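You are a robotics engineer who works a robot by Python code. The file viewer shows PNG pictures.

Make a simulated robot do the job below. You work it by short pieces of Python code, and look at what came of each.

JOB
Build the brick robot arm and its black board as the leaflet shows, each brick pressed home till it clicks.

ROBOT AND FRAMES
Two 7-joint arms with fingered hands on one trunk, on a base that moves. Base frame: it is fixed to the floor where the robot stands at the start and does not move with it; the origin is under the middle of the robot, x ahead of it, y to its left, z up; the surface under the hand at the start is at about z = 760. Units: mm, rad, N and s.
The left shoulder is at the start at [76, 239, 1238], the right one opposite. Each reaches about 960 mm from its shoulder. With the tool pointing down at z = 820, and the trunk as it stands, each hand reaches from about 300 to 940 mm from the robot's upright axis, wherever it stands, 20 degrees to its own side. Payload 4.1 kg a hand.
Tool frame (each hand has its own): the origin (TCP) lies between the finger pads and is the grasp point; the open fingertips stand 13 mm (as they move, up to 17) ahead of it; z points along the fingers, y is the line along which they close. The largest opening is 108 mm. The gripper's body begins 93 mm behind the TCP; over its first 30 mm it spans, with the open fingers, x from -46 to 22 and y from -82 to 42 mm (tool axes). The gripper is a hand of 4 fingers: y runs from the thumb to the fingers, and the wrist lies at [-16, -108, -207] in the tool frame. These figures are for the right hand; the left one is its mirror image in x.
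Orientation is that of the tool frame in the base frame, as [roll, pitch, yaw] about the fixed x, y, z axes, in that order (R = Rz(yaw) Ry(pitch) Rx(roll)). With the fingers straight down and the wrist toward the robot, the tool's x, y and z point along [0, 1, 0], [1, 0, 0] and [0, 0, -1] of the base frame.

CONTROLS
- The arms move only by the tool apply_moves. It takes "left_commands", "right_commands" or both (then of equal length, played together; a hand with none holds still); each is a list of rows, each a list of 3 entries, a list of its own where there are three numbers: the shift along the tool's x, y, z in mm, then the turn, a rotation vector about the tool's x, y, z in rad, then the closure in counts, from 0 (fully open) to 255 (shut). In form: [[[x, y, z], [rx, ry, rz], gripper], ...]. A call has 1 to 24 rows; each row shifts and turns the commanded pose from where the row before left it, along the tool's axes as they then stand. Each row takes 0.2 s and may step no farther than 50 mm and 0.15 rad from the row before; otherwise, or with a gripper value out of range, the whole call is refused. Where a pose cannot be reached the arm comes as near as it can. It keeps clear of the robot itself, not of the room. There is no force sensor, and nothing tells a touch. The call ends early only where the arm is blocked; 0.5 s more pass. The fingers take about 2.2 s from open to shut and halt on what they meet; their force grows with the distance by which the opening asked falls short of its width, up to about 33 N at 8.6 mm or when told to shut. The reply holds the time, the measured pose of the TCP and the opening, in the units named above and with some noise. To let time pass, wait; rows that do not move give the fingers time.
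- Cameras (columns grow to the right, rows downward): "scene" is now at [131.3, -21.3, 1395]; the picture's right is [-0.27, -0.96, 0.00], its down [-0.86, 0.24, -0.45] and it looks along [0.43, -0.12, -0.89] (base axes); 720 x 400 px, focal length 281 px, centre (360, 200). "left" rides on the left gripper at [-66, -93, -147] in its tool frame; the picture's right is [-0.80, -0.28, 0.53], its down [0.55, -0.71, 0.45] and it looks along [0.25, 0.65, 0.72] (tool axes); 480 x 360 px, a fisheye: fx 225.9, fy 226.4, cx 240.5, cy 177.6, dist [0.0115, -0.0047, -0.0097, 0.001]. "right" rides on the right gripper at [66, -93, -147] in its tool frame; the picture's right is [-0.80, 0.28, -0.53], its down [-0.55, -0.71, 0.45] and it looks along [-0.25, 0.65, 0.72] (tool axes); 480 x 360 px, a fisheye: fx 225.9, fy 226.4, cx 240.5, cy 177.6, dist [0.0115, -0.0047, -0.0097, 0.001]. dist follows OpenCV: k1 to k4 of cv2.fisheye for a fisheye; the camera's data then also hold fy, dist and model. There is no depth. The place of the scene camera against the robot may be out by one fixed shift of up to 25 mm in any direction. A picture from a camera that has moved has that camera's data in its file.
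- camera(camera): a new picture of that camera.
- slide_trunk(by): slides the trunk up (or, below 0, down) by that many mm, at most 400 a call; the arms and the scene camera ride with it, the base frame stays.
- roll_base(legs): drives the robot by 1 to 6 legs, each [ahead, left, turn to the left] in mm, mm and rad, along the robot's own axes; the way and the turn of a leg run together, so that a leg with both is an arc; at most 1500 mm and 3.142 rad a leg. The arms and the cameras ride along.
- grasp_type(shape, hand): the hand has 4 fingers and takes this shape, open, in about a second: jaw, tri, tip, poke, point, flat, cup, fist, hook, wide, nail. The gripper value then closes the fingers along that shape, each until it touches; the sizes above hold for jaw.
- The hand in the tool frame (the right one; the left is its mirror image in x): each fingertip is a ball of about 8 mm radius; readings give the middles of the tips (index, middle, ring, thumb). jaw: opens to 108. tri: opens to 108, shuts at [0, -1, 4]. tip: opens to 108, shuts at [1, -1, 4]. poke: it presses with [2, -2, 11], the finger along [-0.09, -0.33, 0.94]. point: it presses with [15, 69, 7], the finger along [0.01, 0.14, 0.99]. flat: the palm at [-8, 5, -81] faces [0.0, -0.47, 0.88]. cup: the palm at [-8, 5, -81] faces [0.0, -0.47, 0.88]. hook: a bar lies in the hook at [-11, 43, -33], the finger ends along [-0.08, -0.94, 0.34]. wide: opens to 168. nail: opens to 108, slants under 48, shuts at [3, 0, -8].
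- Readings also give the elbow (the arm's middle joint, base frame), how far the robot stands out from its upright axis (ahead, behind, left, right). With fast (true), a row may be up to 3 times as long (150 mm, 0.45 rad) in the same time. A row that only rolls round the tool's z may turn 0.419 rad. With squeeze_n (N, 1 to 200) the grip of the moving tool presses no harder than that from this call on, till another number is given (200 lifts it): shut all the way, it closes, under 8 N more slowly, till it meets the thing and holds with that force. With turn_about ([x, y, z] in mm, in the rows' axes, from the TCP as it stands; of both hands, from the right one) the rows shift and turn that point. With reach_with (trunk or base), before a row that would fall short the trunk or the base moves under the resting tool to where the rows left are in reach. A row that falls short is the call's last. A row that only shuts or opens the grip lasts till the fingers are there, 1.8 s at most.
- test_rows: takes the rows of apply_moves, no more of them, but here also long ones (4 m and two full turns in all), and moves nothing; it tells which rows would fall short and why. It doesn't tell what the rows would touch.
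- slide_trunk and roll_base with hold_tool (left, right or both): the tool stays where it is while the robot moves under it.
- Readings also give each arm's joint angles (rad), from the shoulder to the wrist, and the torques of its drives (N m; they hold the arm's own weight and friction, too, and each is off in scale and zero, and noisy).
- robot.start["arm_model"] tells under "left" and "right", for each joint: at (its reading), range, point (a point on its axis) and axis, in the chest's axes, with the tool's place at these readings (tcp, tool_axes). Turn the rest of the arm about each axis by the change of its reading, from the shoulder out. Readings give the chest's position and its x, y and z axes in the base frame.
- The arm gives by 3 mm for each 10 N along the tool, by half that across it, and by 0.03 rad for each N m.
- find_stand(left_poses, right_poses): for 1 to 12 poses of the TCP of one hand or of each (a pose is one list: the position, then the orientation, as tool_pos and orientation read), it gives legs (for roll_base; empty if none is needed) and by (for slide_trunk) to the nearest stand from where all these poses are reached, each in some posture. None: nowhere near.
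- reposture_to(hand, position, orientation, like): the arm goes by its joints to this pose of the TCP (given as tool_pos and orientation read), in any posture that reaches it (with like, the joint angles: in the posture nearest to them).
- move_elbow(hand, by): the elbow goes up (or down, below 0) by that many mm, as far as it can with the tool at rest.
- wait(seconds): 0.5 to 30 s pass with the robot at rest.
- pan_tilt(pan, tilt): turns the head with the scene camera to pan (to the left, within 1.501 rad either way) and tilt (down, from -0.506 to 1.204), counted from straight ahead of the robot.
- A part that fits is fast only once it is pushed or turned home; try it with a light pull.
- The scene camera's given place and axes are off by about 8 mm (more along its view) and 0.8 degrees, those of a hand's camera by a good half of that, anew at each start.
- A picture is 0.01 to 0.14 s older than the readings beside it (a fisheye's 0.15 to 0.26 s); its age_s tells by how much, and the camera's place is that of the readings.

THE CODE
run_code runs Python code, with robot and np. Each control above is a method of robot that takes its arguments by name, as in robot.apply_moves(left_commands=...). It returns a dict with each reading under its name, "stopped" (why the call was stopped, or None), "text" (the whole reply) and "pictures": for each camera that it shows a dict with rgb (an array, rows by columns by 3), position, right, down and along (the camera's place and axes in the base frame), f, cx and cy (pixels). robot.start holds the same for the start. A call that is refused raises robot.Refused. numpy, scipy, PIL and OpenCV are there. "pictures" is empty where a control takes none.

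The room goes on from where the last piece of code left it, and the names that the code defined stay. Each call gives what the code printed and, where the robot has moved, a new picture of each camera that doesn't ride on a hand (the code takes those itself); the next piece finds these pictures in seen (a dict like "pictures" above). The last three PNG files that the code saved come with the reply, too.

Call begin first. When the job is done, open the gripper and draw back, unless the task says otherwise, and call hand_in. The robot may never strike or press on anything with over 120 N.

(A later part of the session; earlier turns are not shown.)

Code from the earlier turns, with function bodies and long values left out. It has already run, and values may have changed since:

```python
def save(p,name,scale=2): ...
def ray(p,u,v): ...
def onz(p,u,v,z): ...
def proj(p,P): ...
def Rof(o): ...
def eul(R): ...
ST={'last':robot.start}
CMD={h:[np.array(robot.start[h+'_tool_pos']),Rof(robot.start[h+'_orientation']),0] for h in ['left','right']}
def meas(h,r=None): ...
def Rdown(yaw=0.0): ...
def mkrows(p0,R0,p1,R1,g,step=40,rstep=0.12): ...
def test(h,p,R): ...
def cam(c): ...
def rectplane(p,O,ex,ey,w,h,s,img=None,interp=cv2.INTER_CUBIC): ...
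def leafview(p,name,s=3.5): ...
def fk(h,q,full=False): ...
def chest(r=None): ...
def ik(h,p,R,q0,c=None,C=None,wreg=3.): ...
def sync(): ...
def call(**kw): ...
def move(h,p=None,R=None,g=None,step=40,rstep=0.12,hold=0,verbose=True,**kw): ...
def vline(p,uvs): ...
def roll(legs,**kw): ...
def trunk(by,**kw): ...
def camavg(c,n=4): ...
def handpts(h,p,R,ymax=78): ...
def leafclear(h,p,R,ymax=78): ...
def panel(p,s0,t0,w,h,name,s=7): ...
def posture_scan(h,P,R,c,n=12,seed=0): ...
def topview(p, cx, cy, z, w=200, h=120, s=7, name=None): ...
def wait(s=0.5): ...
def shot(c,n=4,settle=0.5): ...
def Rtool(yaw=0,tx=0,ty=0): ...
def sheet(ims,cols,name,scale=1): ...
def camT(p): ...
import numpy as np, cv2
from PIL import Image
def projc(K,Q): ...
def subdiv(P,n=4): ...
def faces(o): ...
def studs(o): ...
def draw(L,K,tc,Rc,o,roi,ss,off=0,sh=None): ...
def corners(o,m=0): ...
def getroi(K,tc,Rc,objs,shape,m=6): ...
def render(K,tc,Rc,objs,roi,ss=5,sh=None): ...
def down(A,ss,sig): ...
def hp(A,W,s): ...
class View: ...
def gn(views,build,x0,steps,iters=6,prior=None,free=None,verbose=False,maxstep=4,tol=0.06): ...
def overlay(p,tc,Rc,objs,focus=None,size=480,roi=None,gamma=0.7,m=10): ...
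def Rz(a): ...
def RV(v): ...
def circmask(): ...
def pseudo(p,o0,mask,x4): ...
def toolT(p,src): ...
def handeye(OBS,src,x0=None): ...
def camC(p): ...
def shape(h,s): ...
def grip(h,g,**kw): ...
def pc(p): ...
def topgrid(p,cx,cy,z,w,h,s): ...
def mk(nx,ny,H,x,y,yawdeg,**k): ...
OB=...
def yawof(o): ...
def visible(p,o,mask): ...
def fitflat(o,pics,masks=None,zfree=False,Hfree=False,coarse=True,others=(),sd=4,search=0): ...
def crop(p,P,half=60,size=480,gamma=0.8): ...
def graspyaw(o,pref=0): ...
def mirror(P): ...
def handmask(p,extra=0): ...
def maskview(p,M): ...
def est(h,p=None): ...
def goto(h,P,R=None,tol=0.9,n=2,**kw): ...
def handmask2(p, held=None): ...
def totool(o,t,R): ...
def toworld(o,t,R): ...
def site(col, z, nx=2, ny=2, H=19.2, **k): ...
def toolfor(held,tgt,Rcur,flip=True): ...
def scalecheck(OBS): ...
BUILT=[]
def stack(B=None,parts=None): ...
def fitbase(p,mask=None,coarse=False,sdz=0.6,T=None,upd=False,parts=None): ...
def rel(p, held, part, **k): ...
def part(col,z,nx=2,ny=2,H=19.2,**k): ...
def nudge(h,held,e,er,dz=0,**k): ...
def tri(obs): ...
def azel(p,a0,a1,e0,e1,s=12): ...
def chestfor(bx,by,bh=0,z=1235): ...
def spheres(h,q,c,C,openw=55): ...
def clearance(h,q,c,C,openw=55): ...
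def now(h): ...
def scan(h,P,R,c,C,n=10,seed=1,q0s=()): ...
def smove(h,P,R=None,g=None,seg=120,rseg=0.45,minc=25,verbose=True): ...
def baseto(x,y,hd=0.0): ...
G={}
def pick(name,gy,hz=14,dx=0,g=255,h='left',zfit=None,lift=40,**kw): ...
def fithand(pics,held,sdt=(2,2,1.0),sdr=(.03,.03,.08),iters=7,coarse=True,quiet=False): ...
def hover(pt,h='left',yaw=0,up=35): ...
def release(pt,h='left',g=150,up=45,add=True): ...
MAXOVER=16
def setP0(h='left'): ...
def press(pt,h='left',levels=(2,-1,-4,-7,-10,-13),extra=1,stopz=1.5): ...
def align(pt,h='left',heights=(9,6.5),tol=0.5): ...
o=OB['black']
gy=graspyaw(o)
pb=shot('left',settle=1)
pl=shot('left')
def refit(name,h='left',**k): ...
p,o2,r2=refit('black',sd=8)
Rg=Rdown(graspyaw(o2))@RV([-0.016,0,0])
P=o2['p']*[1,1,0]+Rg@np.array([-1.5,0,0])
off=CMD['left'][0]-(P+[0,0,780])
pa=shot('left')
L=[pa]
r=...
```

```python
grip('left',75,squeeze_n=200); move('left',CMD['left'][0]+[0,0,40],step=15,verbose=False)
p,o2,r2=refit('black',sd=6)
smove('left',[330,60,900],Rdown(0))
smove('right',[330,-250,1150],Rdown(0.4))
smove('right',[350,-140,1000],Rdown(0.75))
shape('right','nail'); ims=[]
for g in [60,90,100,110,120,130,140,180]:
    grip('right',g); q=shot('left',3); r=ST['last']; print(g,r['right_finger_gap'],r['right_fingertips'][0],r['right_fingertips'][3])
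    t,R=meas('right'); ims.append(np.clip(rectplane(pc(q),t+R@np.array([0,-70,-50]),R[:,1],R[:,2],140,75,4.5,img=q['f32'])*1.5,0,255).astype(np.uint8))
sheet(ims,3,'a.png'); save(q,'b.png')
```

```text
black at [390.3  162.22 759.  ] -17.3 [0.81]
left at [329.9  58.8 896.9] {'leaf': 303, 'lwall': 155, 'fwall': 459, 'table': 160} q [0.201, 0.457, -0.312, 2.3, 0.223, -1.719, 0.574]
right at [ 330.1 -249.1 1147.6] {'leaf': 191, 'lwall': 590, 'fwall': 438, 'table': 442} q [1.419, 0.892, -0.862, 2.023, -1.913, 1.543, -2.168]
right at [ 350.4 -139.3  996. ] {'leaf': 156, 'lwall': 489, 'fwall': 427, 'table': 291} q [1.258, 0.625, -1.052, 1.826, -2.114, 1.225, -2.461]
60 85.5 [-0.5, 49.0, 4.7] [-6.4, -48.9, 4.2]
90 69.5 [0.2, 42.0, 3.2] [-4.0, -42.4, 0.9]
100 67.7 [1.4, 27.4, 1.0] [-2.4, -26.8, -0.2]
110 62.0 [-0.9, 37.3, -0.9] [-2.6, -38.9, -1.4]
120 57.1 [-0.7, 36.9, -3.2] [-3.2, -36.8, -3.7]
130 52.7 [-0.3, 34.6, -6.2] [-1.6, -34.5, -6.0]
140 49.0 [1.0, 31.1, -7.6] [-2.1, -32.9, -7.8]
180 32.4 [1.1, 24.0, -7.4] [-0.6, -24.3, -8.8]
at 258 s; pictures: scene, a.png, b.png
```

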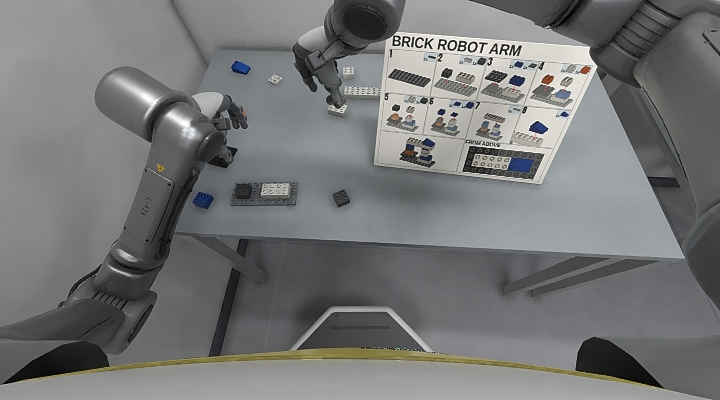

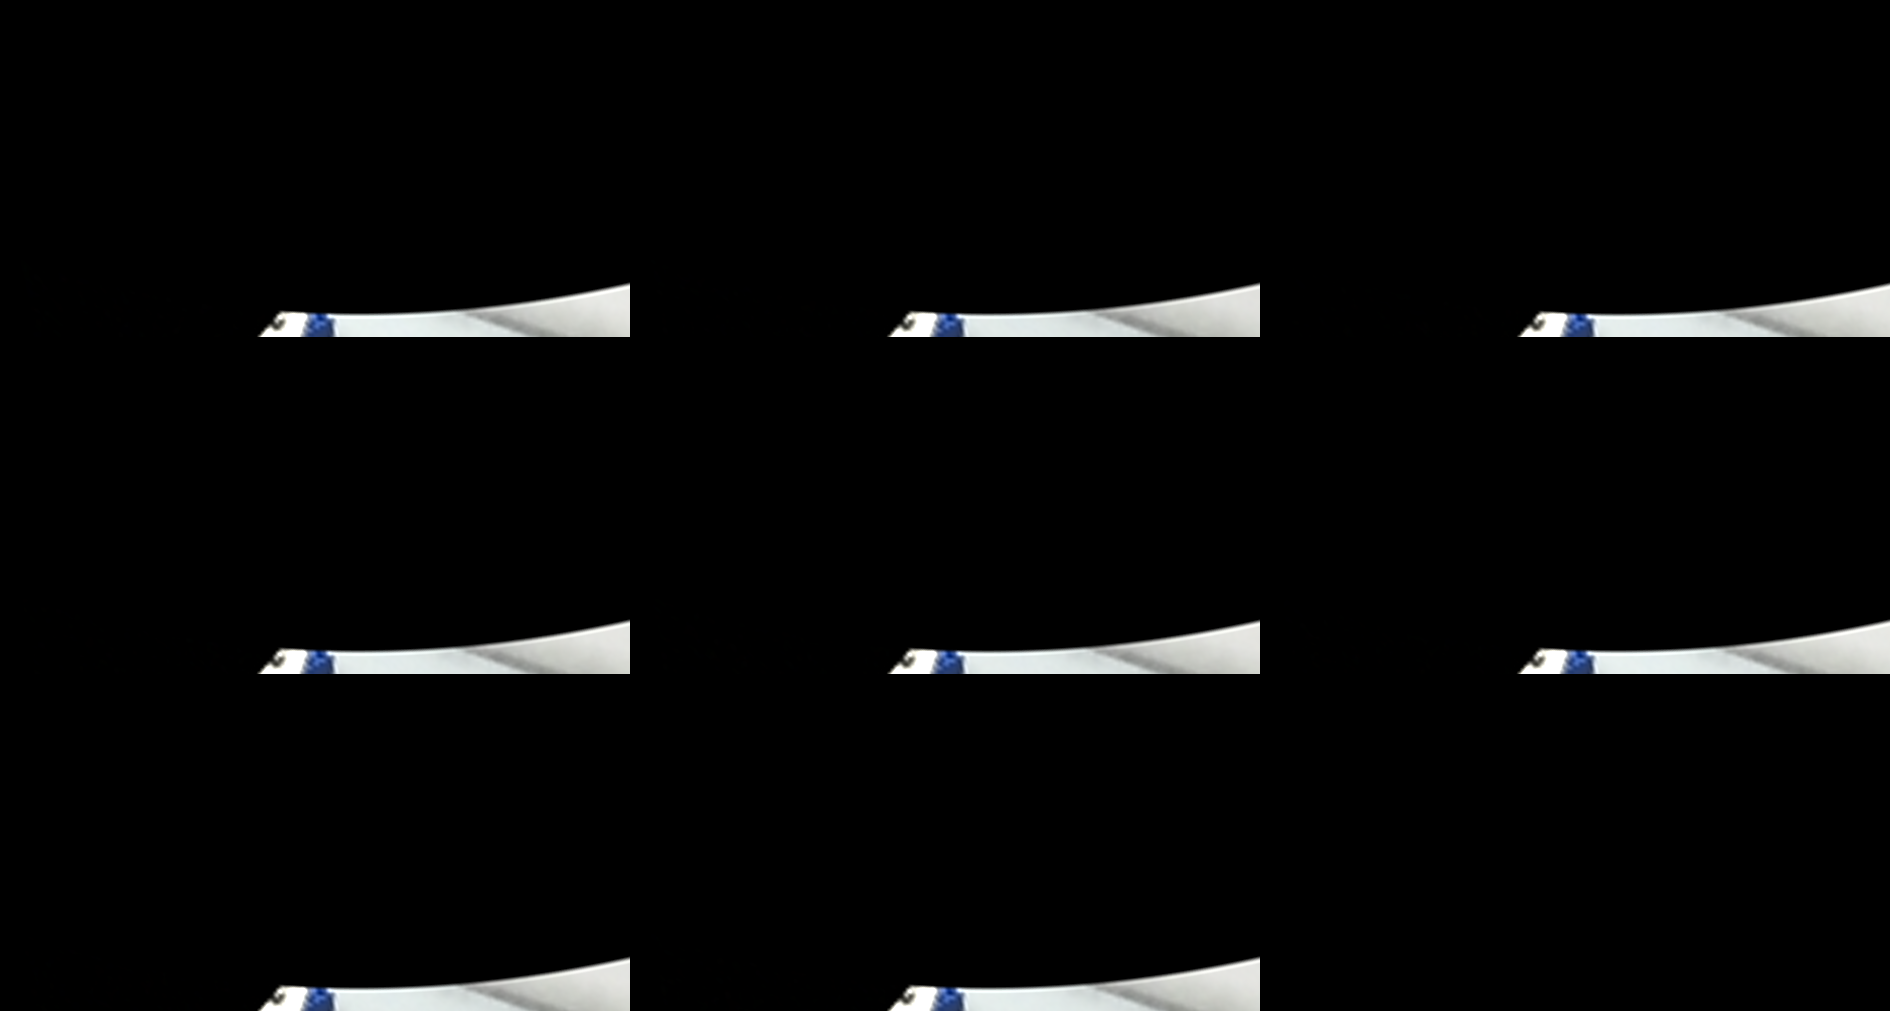

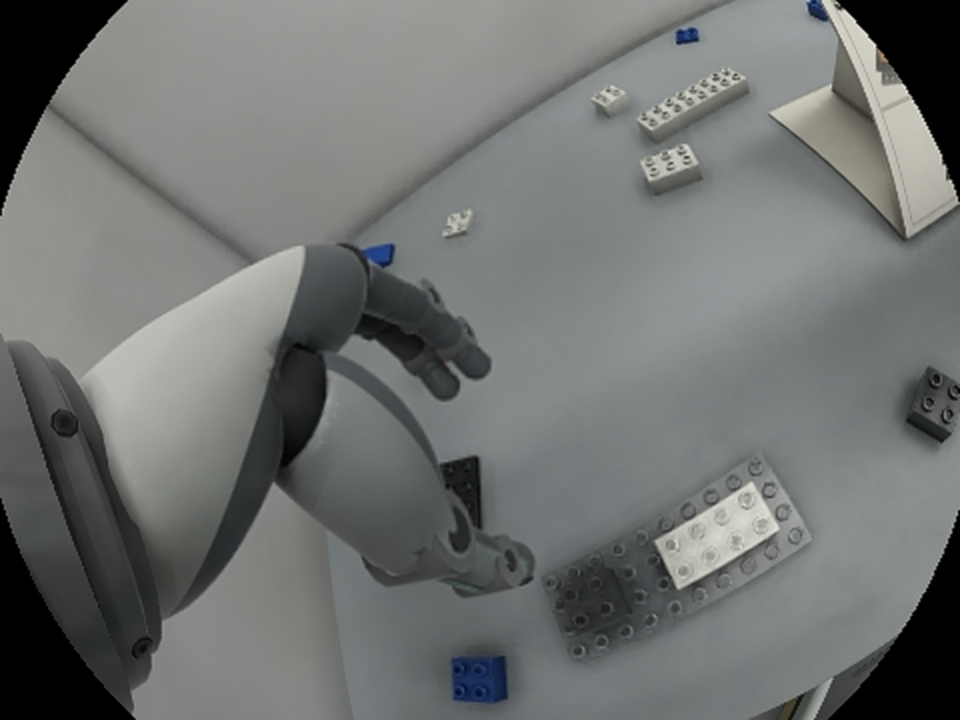

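```python
qq=pc(q); d=ray(qq,350,75); Pt=qq['position']+d*200; yaw=np.arctan2(-d[1],-d[0])-np.pi/2; print(d,Pt,yaw)
# tilt the right hand so its x axis points at the camera
Rr=Rdown(yaw); ax=np.cross(Rr[:,0],-d); ang=np.arcsin(np.linalg.norm(ax)); Rr2=RV(ax/np.linalg.norm(ax)*ang*0.8)@Rr; print(ang)
print(test('right',Pt,Rr2))
Sl=spheres('left',ST['last']['left_joint angles'],*chest())
qr,err,mg=ik('right',Pt,Rr2,ST['last']['right_joint angles']); Sr=spheres('right',qr,*chest())
D=np.linalg.norm(Sl[:,None,:3]-Sr[None,:,:3],axis=2)-Sl[:,None,3]-Sr[None,:,3]; print(err,mg,D.min(),clearance('right',qr,*chest()))
```

```text
[ 0.67 -0.4  -0.62] [376.97 -86.05 921.26] 1.0397313639864656
0.6718965115043337
every row is in reach
right fingertips at the last pose, as now bent (base frame): [[393.0, -67.0, 926.0], [405.0, -107.0, 958.0], [420.0, -120.0, 956.0], [369.0, -109.0, 926.0]]
49.72221495952764 3.277040860893976e-10 87.46623550212828 {'leaf': 106, 'lwall': 430, 'fwall': 391, 'table': 208}
at 258 s; pictures: scene
```

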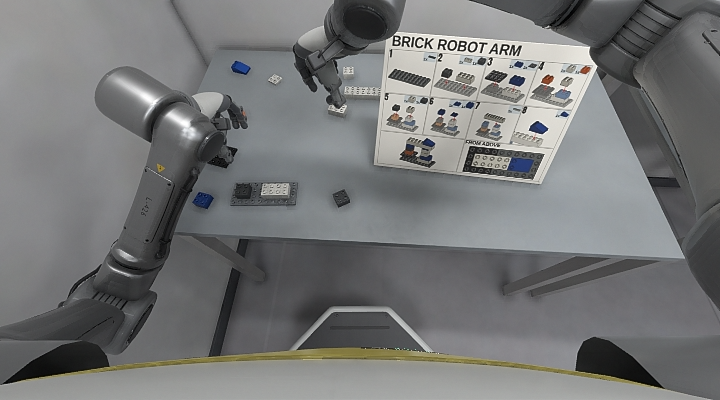

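```python
Rr2=RV(ax/np.linalg.norm(ax)*0.3)@Rr
smove('right',Pt-d*15,Rr2,seg=40,rseg=0.15,minc=40)
ims=[]
for g in [60,105,120,135,150,180]:
    grip('right',g); q=shot('left',4); r=ST['last']; print(g,r['right_finger_gap'],r['right_fingertips'][0],r['right_fingertips'][3])
    t,R=meas('right'); I=np.clip(rectplane(pc(q),t+R@np.array([0,-70,-45]),R[:,1],R[:,2],140,70,6,img=q['f32'])*1.5,0,255).astype(np.uint8); ims.append(I)
sheet(ims,2,'a.png'); save(q,'b.png')
```

```text
STOPPED: None ['right hand out of reach, approached as far as the arm can: row 2 (row 2: joint 7 at its end (1 is at the shoulder); short by 13.0 mm and 0.052 rad)']
Traceback (most recent call last):
  File "code45", line 3, in <module>
    smove('right',Pt-d*15,Rr2,seg=40,rseg=0.15,minc=40)
    ~~~~~^^^^^^^^^^^^^^^^^^^^^^^^^^^^^^^^^^^^^^^^^^^^^^
  File "code34", line 8, in smove
    move(h,p0+(P-p0)*i/n,RV(rv*i/n)@R0,g,verbose=False); c=now(h)
    ~~~~^^^^^^^^^^^^^^^^^^^^^^^^^^^^^^^^^^^^^^^^^^^^^^^
  File "code5", line 41, in move
    CMD[h]=[*meas(h),g]; raise RuntimeError('move fell short at %s'%meas(h)[0])
                         ^^^^^^^^^^^^^^^^^^^^^^^^^^^^^^^^^^^^^^^^^^^^^^^^^^^^^^
RuntimeError: move fell short at [364.9 -88.4 937. ]
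at 260 s; pictures: scene
```

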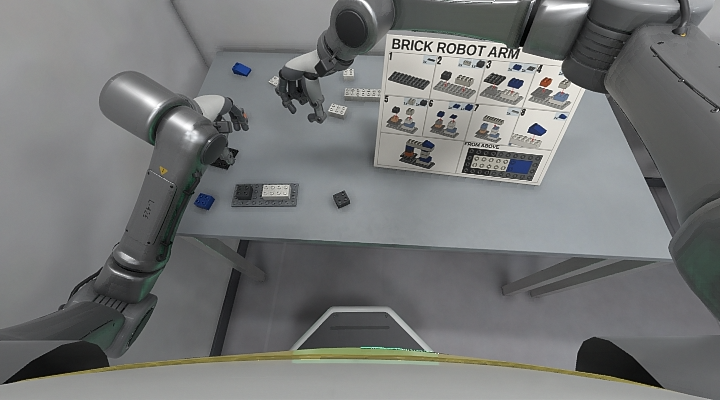

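```python
print(now('right'))
ims=[]
for g in [60,105,120,135,150,180]:
    grip('right',g); q=shot('left',4); r=ST['last']; print(g,r['right_finger_gap'],r['right_fingertips'][0],r['right_fingertips'][3])
    t,R=meas('right'); I=np.clip(rectplane(pc(q),t+R@np.array([0,-70,-45]),R[:,1],R[:,2],140,70,6,img=q['f32'])*1.5,0,255).astype(np.uint8); ims.append(I)
sheet(ims,2,'a.png'); save(q,'b.png')
```

```text
{'leaf': 128, 'lwall': 435, 'fwall': 402, 'table': 225}
60 83.2 [0.1, 49.1, 4.2] [-6.7, -49.6, 2.6]
105 58.5 [0.3, 37.6, -1.5] [-3.4, -39.0, -3.1]
120 55.8 [0.1, 36.9, -2.6] [-2.1, -36.4, -3.9]
135 50.0 [-0.6, 32.1, -5.7] [-2.2, -33.0, -7.8]
150 43.8 [1.8, 29.5, -7.2] [-0.9, -30.9, -9.7]
180 30.2 [2.4, 23.0, -8.5] [0.5, -23.8, -9.1]
at 270 s; pictures: scene, a.png, b.png
```

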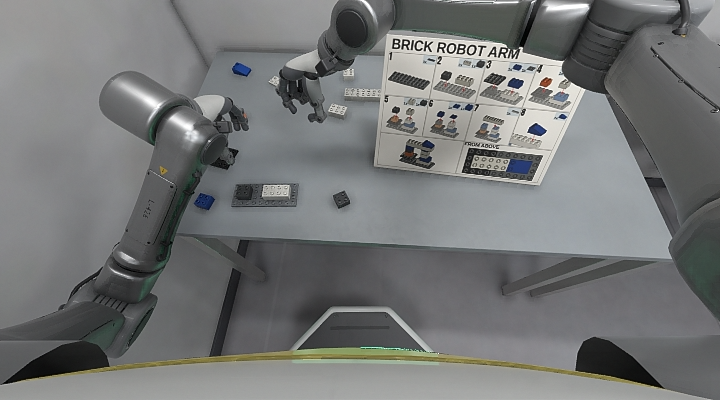

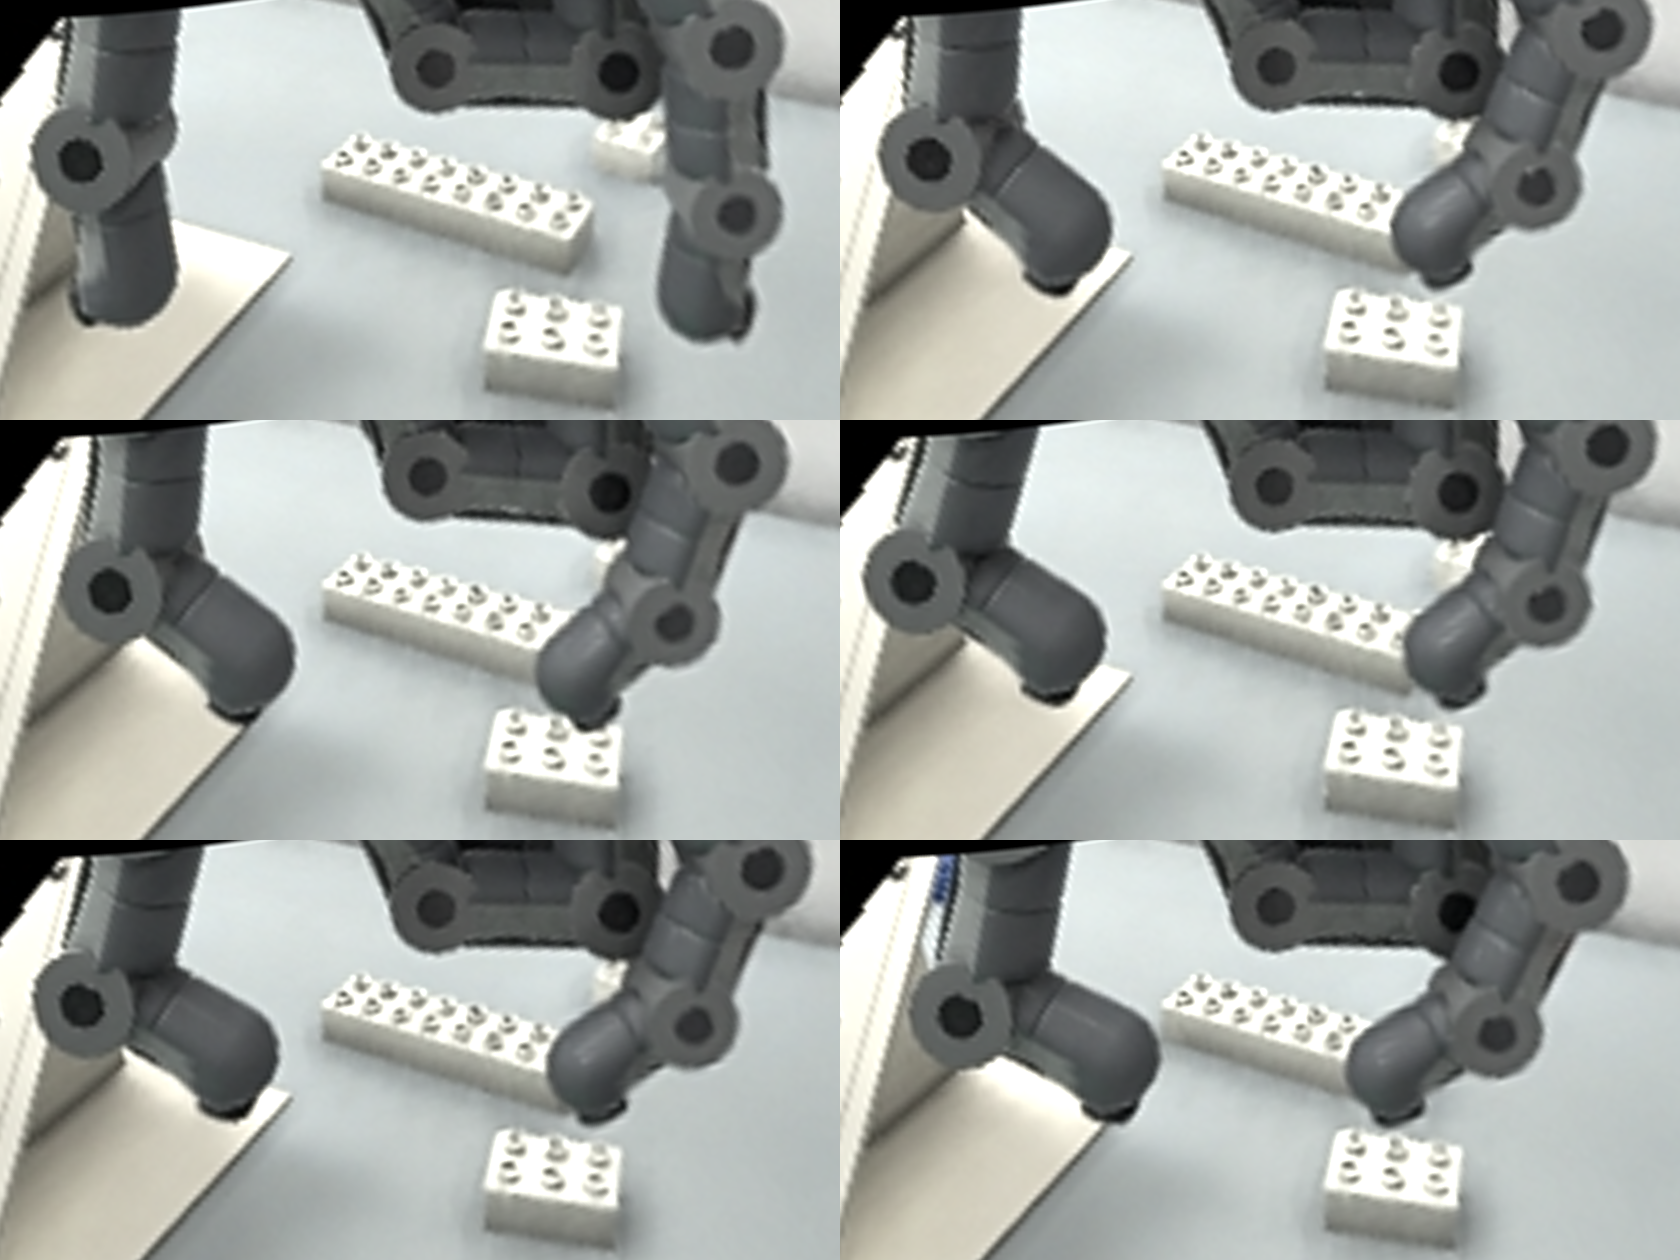

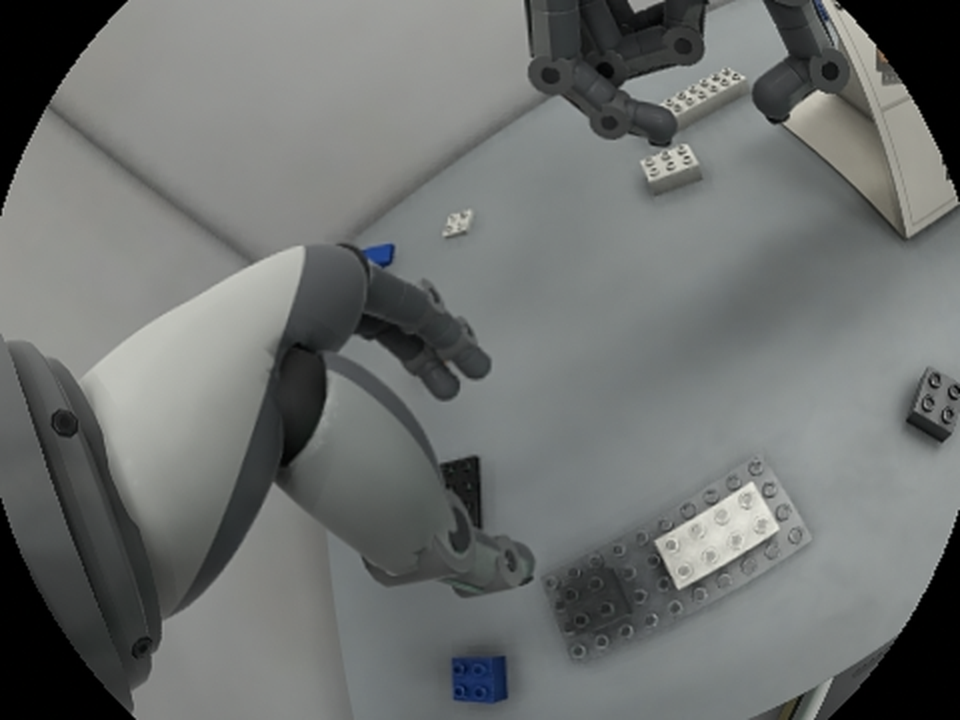

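```python
smove('right',[340,-170,1050],Rdown(0.5),seg=60,rseg=0.2)
smove('right',[340,-450,1170],Rdown(0))
shape('right','tri')
o2=OB['black']; Rg=Rdown(graspyaw(o2))@RV([-0.016,0,0]); P=o2['p']*[1,1,0]+Rg@np.array([-1.5,0,0])
grip('left',82)
smove('left',P+[0,0,810],Rg)
p,o2,r2=refit('black'); P=o2['p']*[1,1,0]+Rg@np.array([-1.5,0,0])
goto('left',P+[0,0,780],Rg,tol=0.6); off=CMD['left'][0]-(P+[0,0,780])
for z in [773,772,771]:
    move('left',P+off+[0,0,z],step=4,verbose=False); pa=shot('left',1); r=ST['last']; print(z,toolT(pa,'both')[0],r['left_joint torques'],r['left_fingertips'])
```

```text
right at [ 337.9 -169.8 1050.3] {'leaf': 163, 'lwall': 527, 'fwall': 435, 'table': 344} q [1.578, 0.763, -1.312, 1.95, -2.03, 1.19, -1.998]
right at [ 337.3 -450.4 1168. ] {'leaf': 176, 'lwall': 753, 'fwall': 421, 'table': 461} q [1.613, 1.487, -1.236, 2.089, -1.733, 1.278, -2.105]
left at [389.2 161.4 807.1] {'leaf': 387, 'lwall': 89, 'fwall': 405, 'table': 102} q [0.148, 0.641, -0.185, 1.923, 0.623, -1.218, 0.11]
black at [390.19 163.11 759.  ] -17.2 [0.81]
left goto [389.74 161.68 780.  ] left over [-0.56 -0.57  0.2 ] [-1.39 -0.03  1.12] cmd offset [ 0.49 -0.41  2.54]
773 [389.96 162.09 773.16] [11.48, 12.13, 6.34, 5.95, -0.69, 0.97, 0.13] [[-8.9, 44.5, 3.6], [8.7, 44.4, 2.8], [27.0, -8.0, -60.0], [5.4, -45.4, 1.8]]
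772 [391.42 161.23 772.42] [11.05, 12.57, 5.88, 5.25, -0.67, 0.69, 0.11] [[-8.9, 44.5, 3.6], [8.7, 44.4, 2.8], [27.0, -8.0, -60.0], [4.8, -45.3, 3.2]]
771 [391.34 161.33 772.87] [10.11, 11.39, 5.71, 5.4, -0.54, 0.68, 0.11] [[-8.9, 44.5, 3.6], [8.7, 44.4, 2.8], [27.0, -8.0, -60.0], [5.1, -45.1, 1.8]]
at 288 s; pictures: scene
```

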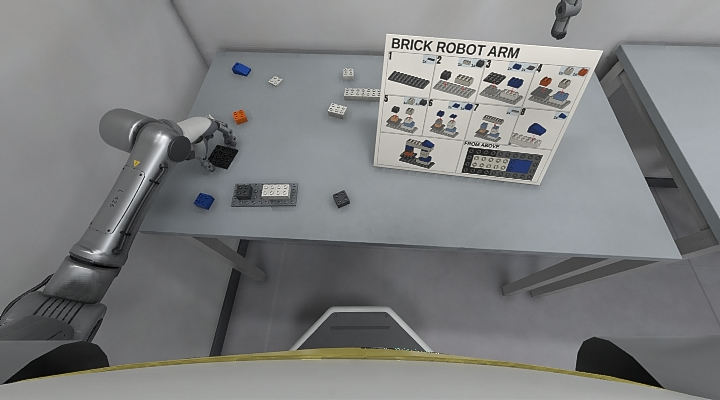

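```python
move('left',P+off+[0,0,772.2],step=4,verbose=False); pa=shot('left',2)
grip('left',255,squeeze_n=1.5); L=[pa]
for dz in [0,0,1.5,3,6,10]:
    move('left',P+off+[0,0,772.2+dz],step=4,verbose=False); q=shot('left',2,settle=0.7); L.append(q); r=ST['last']; print(dz,r['left_finger_gap'],r['left_fingertips'],toolT(q,'both')[0])
    if r['left_finger_gap']<45: break
sheet([crop(q,toolT(q,'both')[0],70,450,0.6) for q in L],4,'a.png')
```

```text
0 59.5 [[-8.7, 33.8, 3.9], [9.5, 35.3, 3.7], [26.4, -7.8, -61.9], [3.7, -41.8, 3.1]] [390.31 161.06 772.83]
0 59.5 [[-8.7, 33.8, 3.9], [9.5, 35.3, 3.7], [26.4, -7.8, -61.9], [3.7, -41.8, 3.1]] [390.31 161.05 772.82]
1.5 59.4 [[-8.7, 33.8, 3.9], [9.5, 35.3, 3.7], [26.4, -7.8, -61.9], [3.7, -41.8, 3.1]] [391.   161.   773.13]
3 55.2 [[-10.1, 31.1, 4.4], [9.6, 32.9, 3.9], [26.7, -8.3, -63.6], [4.2, -39.5, 2.7]] [390.48 160.23 775.92]
6 48.5 [[-10.4, 29.5, 4.0], [9.9, 29.8, 3.8], [26.7, -8.3, -63.6], [2.9, -35.1, 3.0]] [390.14 159.92 778.09]
10 36.5 [[-8.7, 21.6, 3.2], [9.6, 25.1, 3.8], [27.1, -8.4, -59.2], [1.4, -28.9, 3.5]] [389.98 161.67 783.44]
at 298 s; pictures: scene, a.png
```

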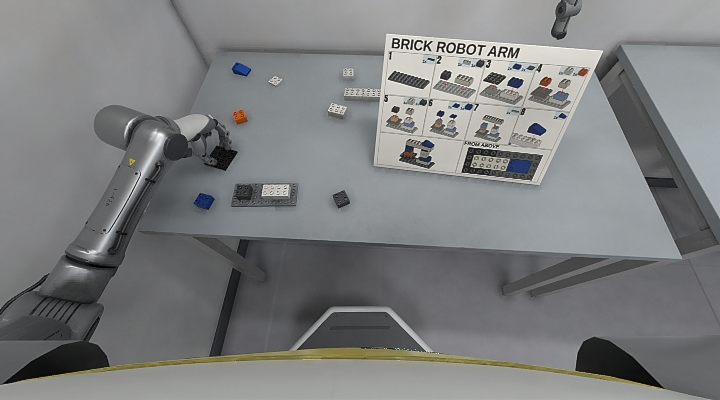

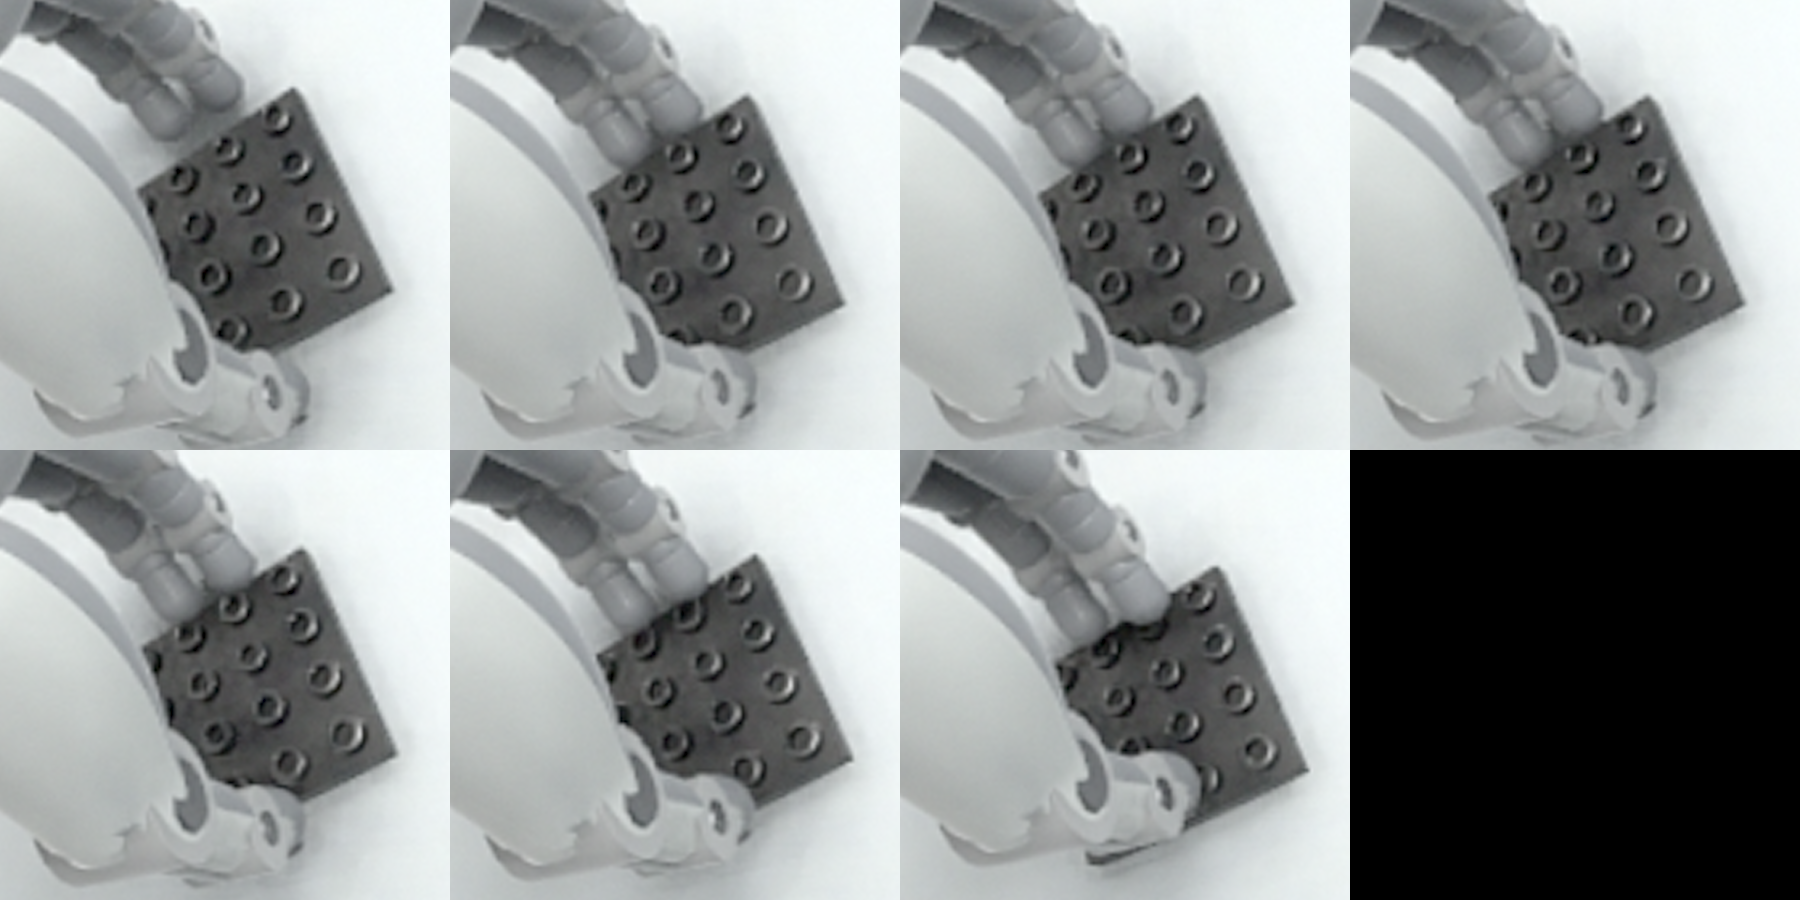

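```python
grip('left',82,squeeze_n=200); move('left',CMD['left'][0]+[0,0,40],step=15,verbose=False)
p,o2,r2=refit('black',sd=6)
smove('left',[380,100,880],Rdown(0))
shape('left','tip'); grip('left',217); wait(0.5); print(ST['last']['left_fingertips'],ST['last']['left_finger_gap'])
baseto(-300,-320)
o2=OB['black']; gy=graspyaw(o2)
smove('left',[o2['p'][0],o2['p'][1],815],Rdown(gy))
p,o2,r2=refit('black'); save(p,'a.png')
for P_,y in [([390,-97,777],-3),([170,-97,777],-3),([135,-97,768],-93),([135,-97,850],-93)]:
    for o in scan('left',P_,Rdown(np.radians(y)),*chest(),n=0,q0s=[ST['last']['left_joint angles']]): print(P_,y,o[0],round(o[1],2),o[2],o[3])
```

```text
black at [385.72 165.03 759.  ] -18.9 [0.79]
left at [380.2 100.5 878.1] {'leaf': 322, 'lwall': 132, 'fwall': 413, 'table': 164} q [0.239, 0.522, -0.258, 2.119, 0.311, -1.566, 0.524]
[[-1.1, 14.9, 5.0], [10.2, -3.8, -51.2], [27.2, -7.8, -58.6], [0.6, -16.9, 3.5]] 14.1
base [-300.8, -323.5, -0.0] None L [283.4, -20.9, 877.1] R [242.1, -573.7, 1169.4]
left at [387.5 165.4 813.8] {'leaf': 392, 'lwall': 114, 'fwall': 409, 'table': 109} q [0.412, 0.766, -0.145, 1.407, 0.944, -1.114, -0.239]
black at [387.09 164.98 759.  ] -18.9 [0.76]
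[390, -97, 777] -3 [ 0.59  0.68 -0.88  1.62  0.37 -1.07  0.94] 0.89 [  2.63 117.51 995.55] {'leaf': 129, 'lwall': 231, 'fwall': 387, 'table': 70}
[170, -97, 777] -3 [-0.05  0.47 -0.54  2.21  0.   -1.36  0.64] 0.3 [-223.04   76.55  886.29] {'leaf': 198, 'lwall': 286, 'fwall': 607, 'table': 69}
[135, -97, 768] -93 [ 0.27  0.97 -0.68  2.11  1.36 -1.12 -0.84] 0.41 [-115.18  215.83 1019.83] {'leaf': 221, 'lwall': 140, 'fwall': 627, 'table': 60}
[135, -97, 850] -93 [ 0.34  1.07 -0.61  2.25  1.47 -1.17 -0.71] 0.26 [-101.4   237.44 1061.71] {'leaf': 253, 'lwall': 118, 'fwall': 627, 'table': 142}
at 310 s; pictures: scene, a.png
```

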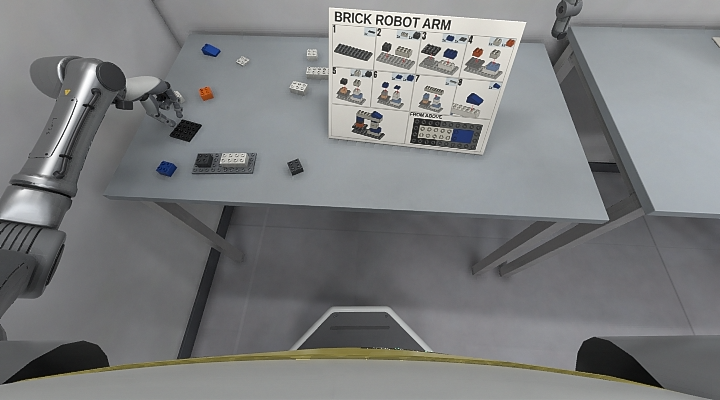

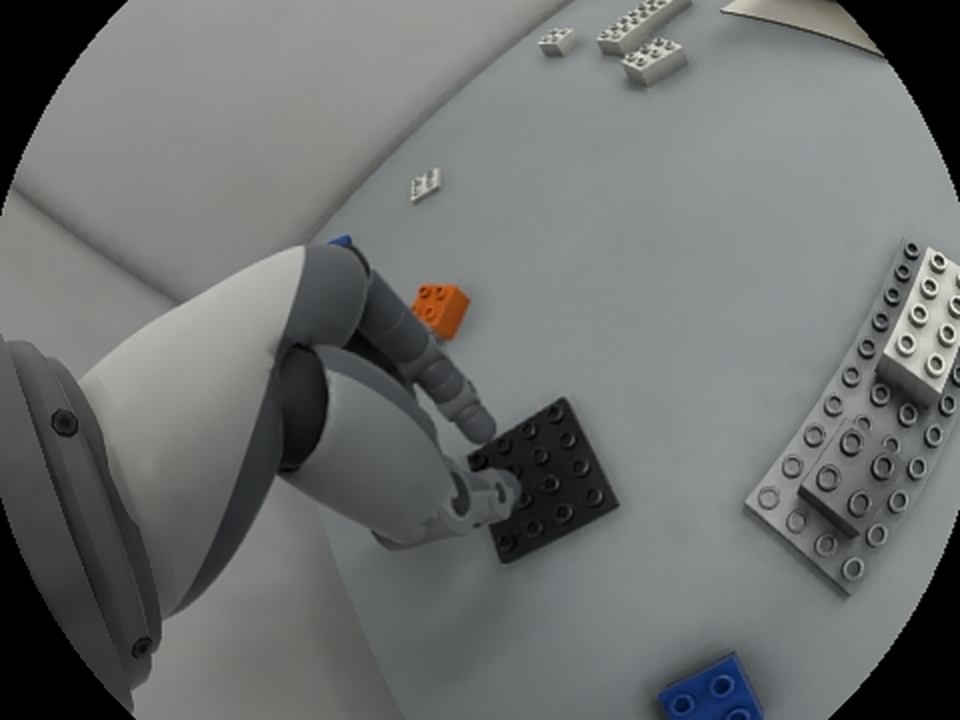

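```python
gy=graspyaw(o2); Rn_=Rdown(gy)@RV([-0.035,0,0]); P=o2['p']*[1,1,0]+Rn_@np.array([0,0.7,0])*[1,1,0]
goto('left',P+[0,0,787],Rn_,tol=0.7); off=CMD['left'][0]-(P+[0,0,787])
for z in [780,778,776,774]:
    move('left',P+off+[0,0,z],step=4,verbose=False); pa=shot('left',1); r=ST['last']; print(z,toolT(pa,'both')[0],r['left_joint torques'],r['left_fingertips'])
def dragto(name,xy,yaw=None,step=8,h='left'):
    # slide with the tips nested in the part; xy is the part's goal
    p0,R0,_=CMD[h]; o=OB[name]; d=np.r_[xy,0]-o['p']*[1,1,0]; dy=0 if yaw is None else yaw
    move(h,p0+d,Rz(dy)@R0,step=step,rstep=0.04,verbose=False)
    OB[name]=dict(o,p=o['p']+d,R=Rz(dy)@o['R']); p,o2,r2=refit(name,h)
    print('  tool',toolT(p,'both')[0],'part - tool',(o2['p']-toolT(p,'both')[0])[:2],ST['last'][h+'_joint torques'][:4],now(h)); return p
p=dragto('black',[387,135],np.radians(8))
Image.fromarray(overlay(p,*camC(p),[OB['black']],size=500)).save('a.png')
```

```text
left goto [387.75 164.76 787.  ] left over [-0.43  0.19  0.15] [ 2.61 -5.6  -0.51] cmd offset [-0.52  0.26  0.8 ]
780 [387.44 164.84 780.7 ] [15.88, 17.93, 6.68, 5.63, -0.54, 0.89, 0.07] [[-1.1, 14.9, 5.0], [10.2, -3.8, -51.2], [27.2, -7.8, -58.6], [0.6, -16.9, 3.5]]
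778 [387.37 165.06 780.51] [15.18, 17.98, 5.53, 4.51, -0.41, 0.61, 0.05] [[-1.1, 14.9, 5.0], [10.2, -3.8, -51.2], [27.2, -7.8, -58.6], [0.6, -16.9, 3.5]]
776 [387.98 165.29 779.58] [13.05, 16.01, 4.49, 4.09, -0.12, 0.23, 0.12] [[-1.1, 14.9, 5.0], [10.2, -3.8, -51.2], [27.2, -7.8, -58.6], [0.6, -16.9, 3.5]]
774 [388.28 165.02 779.97] [11.74, 13.41, 3.35, 2.74, -0.14, 0.04, 0.02] [[-1.1, 14.9, 5.0], [10.2, -3.8, -51.2], [27.2, -7.8, -58.6], [-0.7, -17.0, 3.0]]
black at [385.09 134.23 759.  ] -15.4 [0.68]
  tool [388.37 135.47 780.28] part - tool [-3.28 -1.25] [11.91, 12.06, 3.92, 3.84] {'leaf': 344, 'lwall': 166, 'fwall': 407, 'table': 74}
at 319 s; pictures: scene, a.png
```

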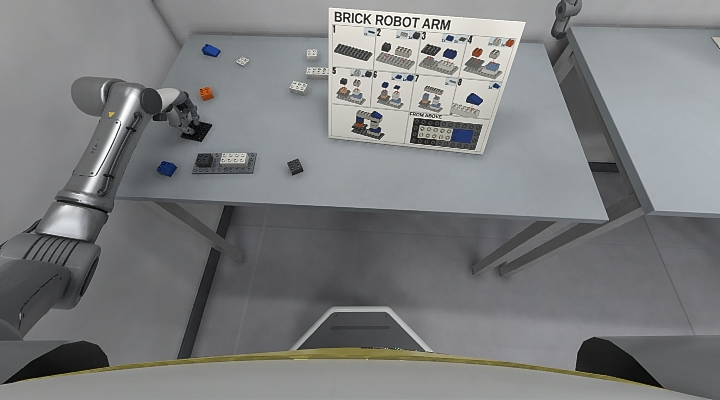

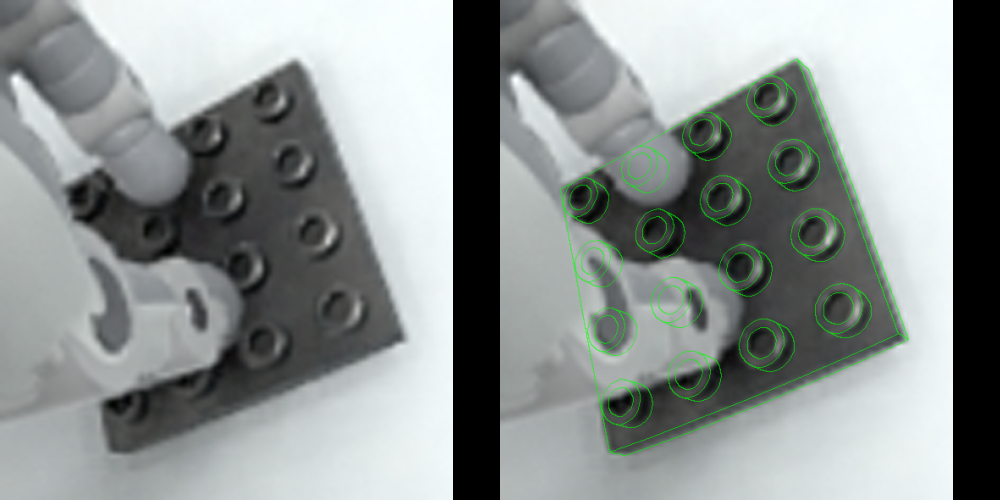

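```python
move('left',CMD['left'][0]+[0,0,1.0],CMD['left'][1]@RV([0.08,0,0]),verbose=False)
p=dragto('black',[385,80],np.radians(8))
p=dragto('black',[385,0],np.radians(-3)-(yawof(OB['black'])))
p=dragto('black',[385,-96],np.radians(-3)-(yawof(OB['black'])))
print(np.degrees(eul(CMD['left'][1])))
Image.fromarray(overlay(p,*camC(p),[OB['black']],size=500)).save('a.png'); save(p,'b.png')
```

```text
black at [384.74  79.6  759.  ] -8.1 [0.65]
  tool [387.4   79.44 779.43] part - tool [-2.66  0.16] [13.91, 11.66, 3.78, 4.76] {'leaf': 276, 'lwall': 237, 'fwall': 401, 'table': 75}
black at [386.38   0.3  759.  ] -3.4 [0.65]
  tool [388.02   0.34 779.65] part - tool [-1.64 -0.04] [12.26, 6.72, 1.82, 4.06] {'leaf': 199, 'lwall': 296, 'fwall': 397, 'table': 76}
black at [386.   -95.32 759.  ] -2.1 [0.61]
  tool [387.7  -94.97 779.58] part - tool [-1.69 -0.35] [12.62, 2.31, 2.1, 4.0] {'leaf': 131, 'lwall': 349, 'fwall': 392, 'table': 76}
[-177.17   -0.01   92.6 ]
at 328 s; pictures: scene, a.png, b.png
```

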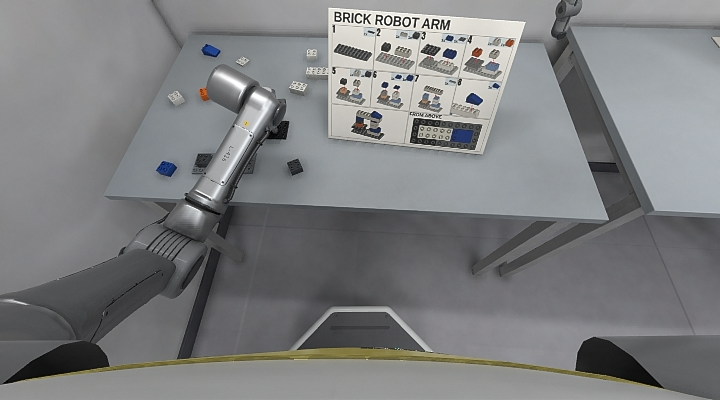

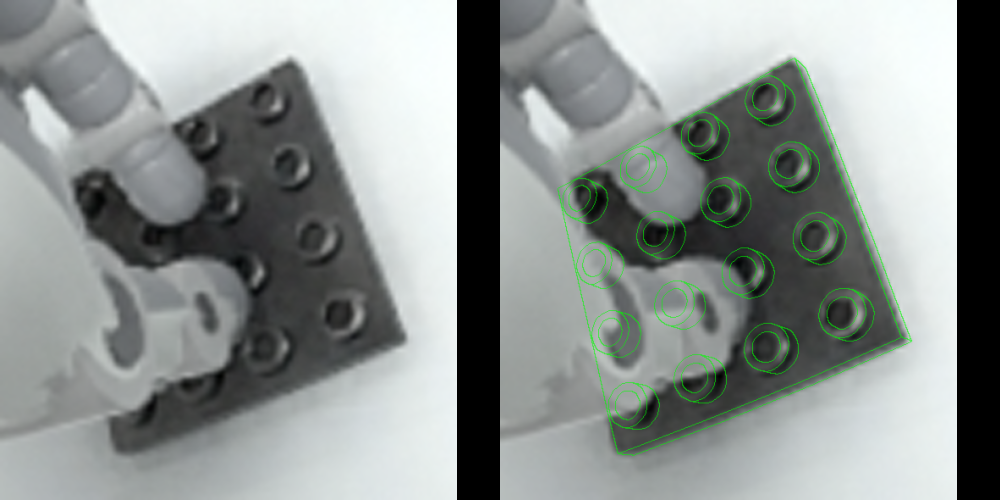

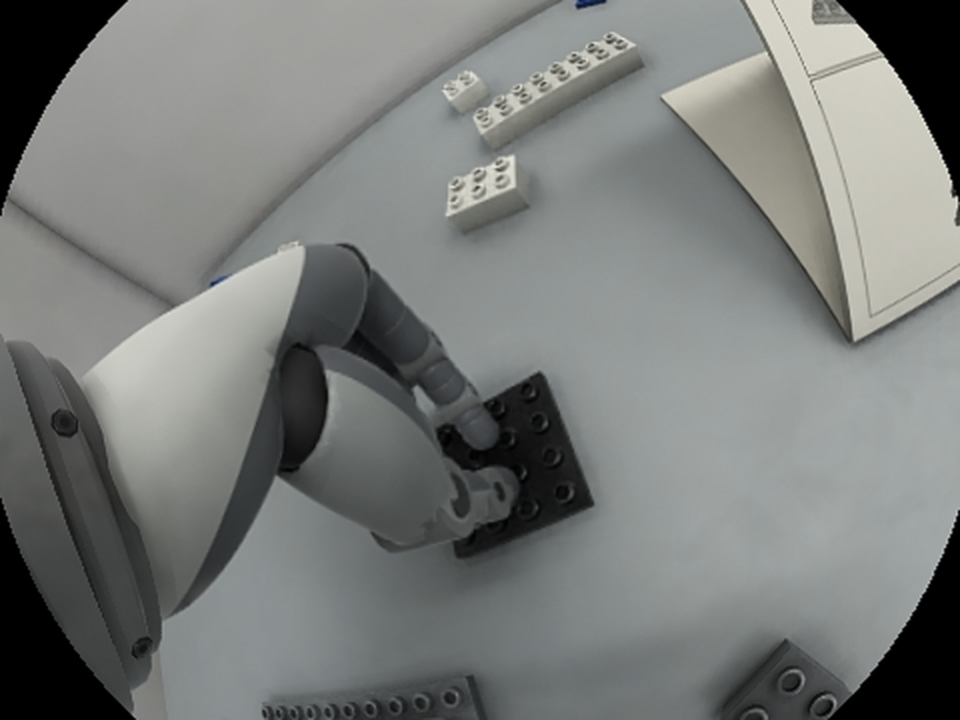

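```python
p=dragto('black',[330,-96])
p=dragto('black',[270,-96])
p=dragto('black',[205,-96])
save(p,'b.png')
Image.fromarray(topgrid(p,190,-110,759.5,240,180,5)).save('a.png')
```

```text
black at [331.69 -98.   759.  ] 3.6 [0.62]
  tool [330.8  -98.07 780.26] part - tool [0.89 0.07] [10.3, 3.65, 2.12, 4.44] {'leaf': 137, 'lwall': 345, 'fwall': 448, 'table': 76}
black at [268.56 -95.26 759.  ] 3.8 [0.59]
  tool [268.51 -95.28 780.99] part - tool [0.06 0.02] [7.58, 3.82, 1.28, 3.48] {'leaf': 151, 'lwall': 342, 'fwall': 510, 'table': 76}
black at [204.78 -95.92 759.  ] 3.4 [0.58]
  tool [205.18 -96.11 780.52] part - tool [-0.4   0.18] [5.19, 4.17, 0.79, 3.35] {'leaf': 179, 'lwall': 344, 'fwall': 573, 'table': 74}
at 336 s; pictures: scene, b.png, a.png
```

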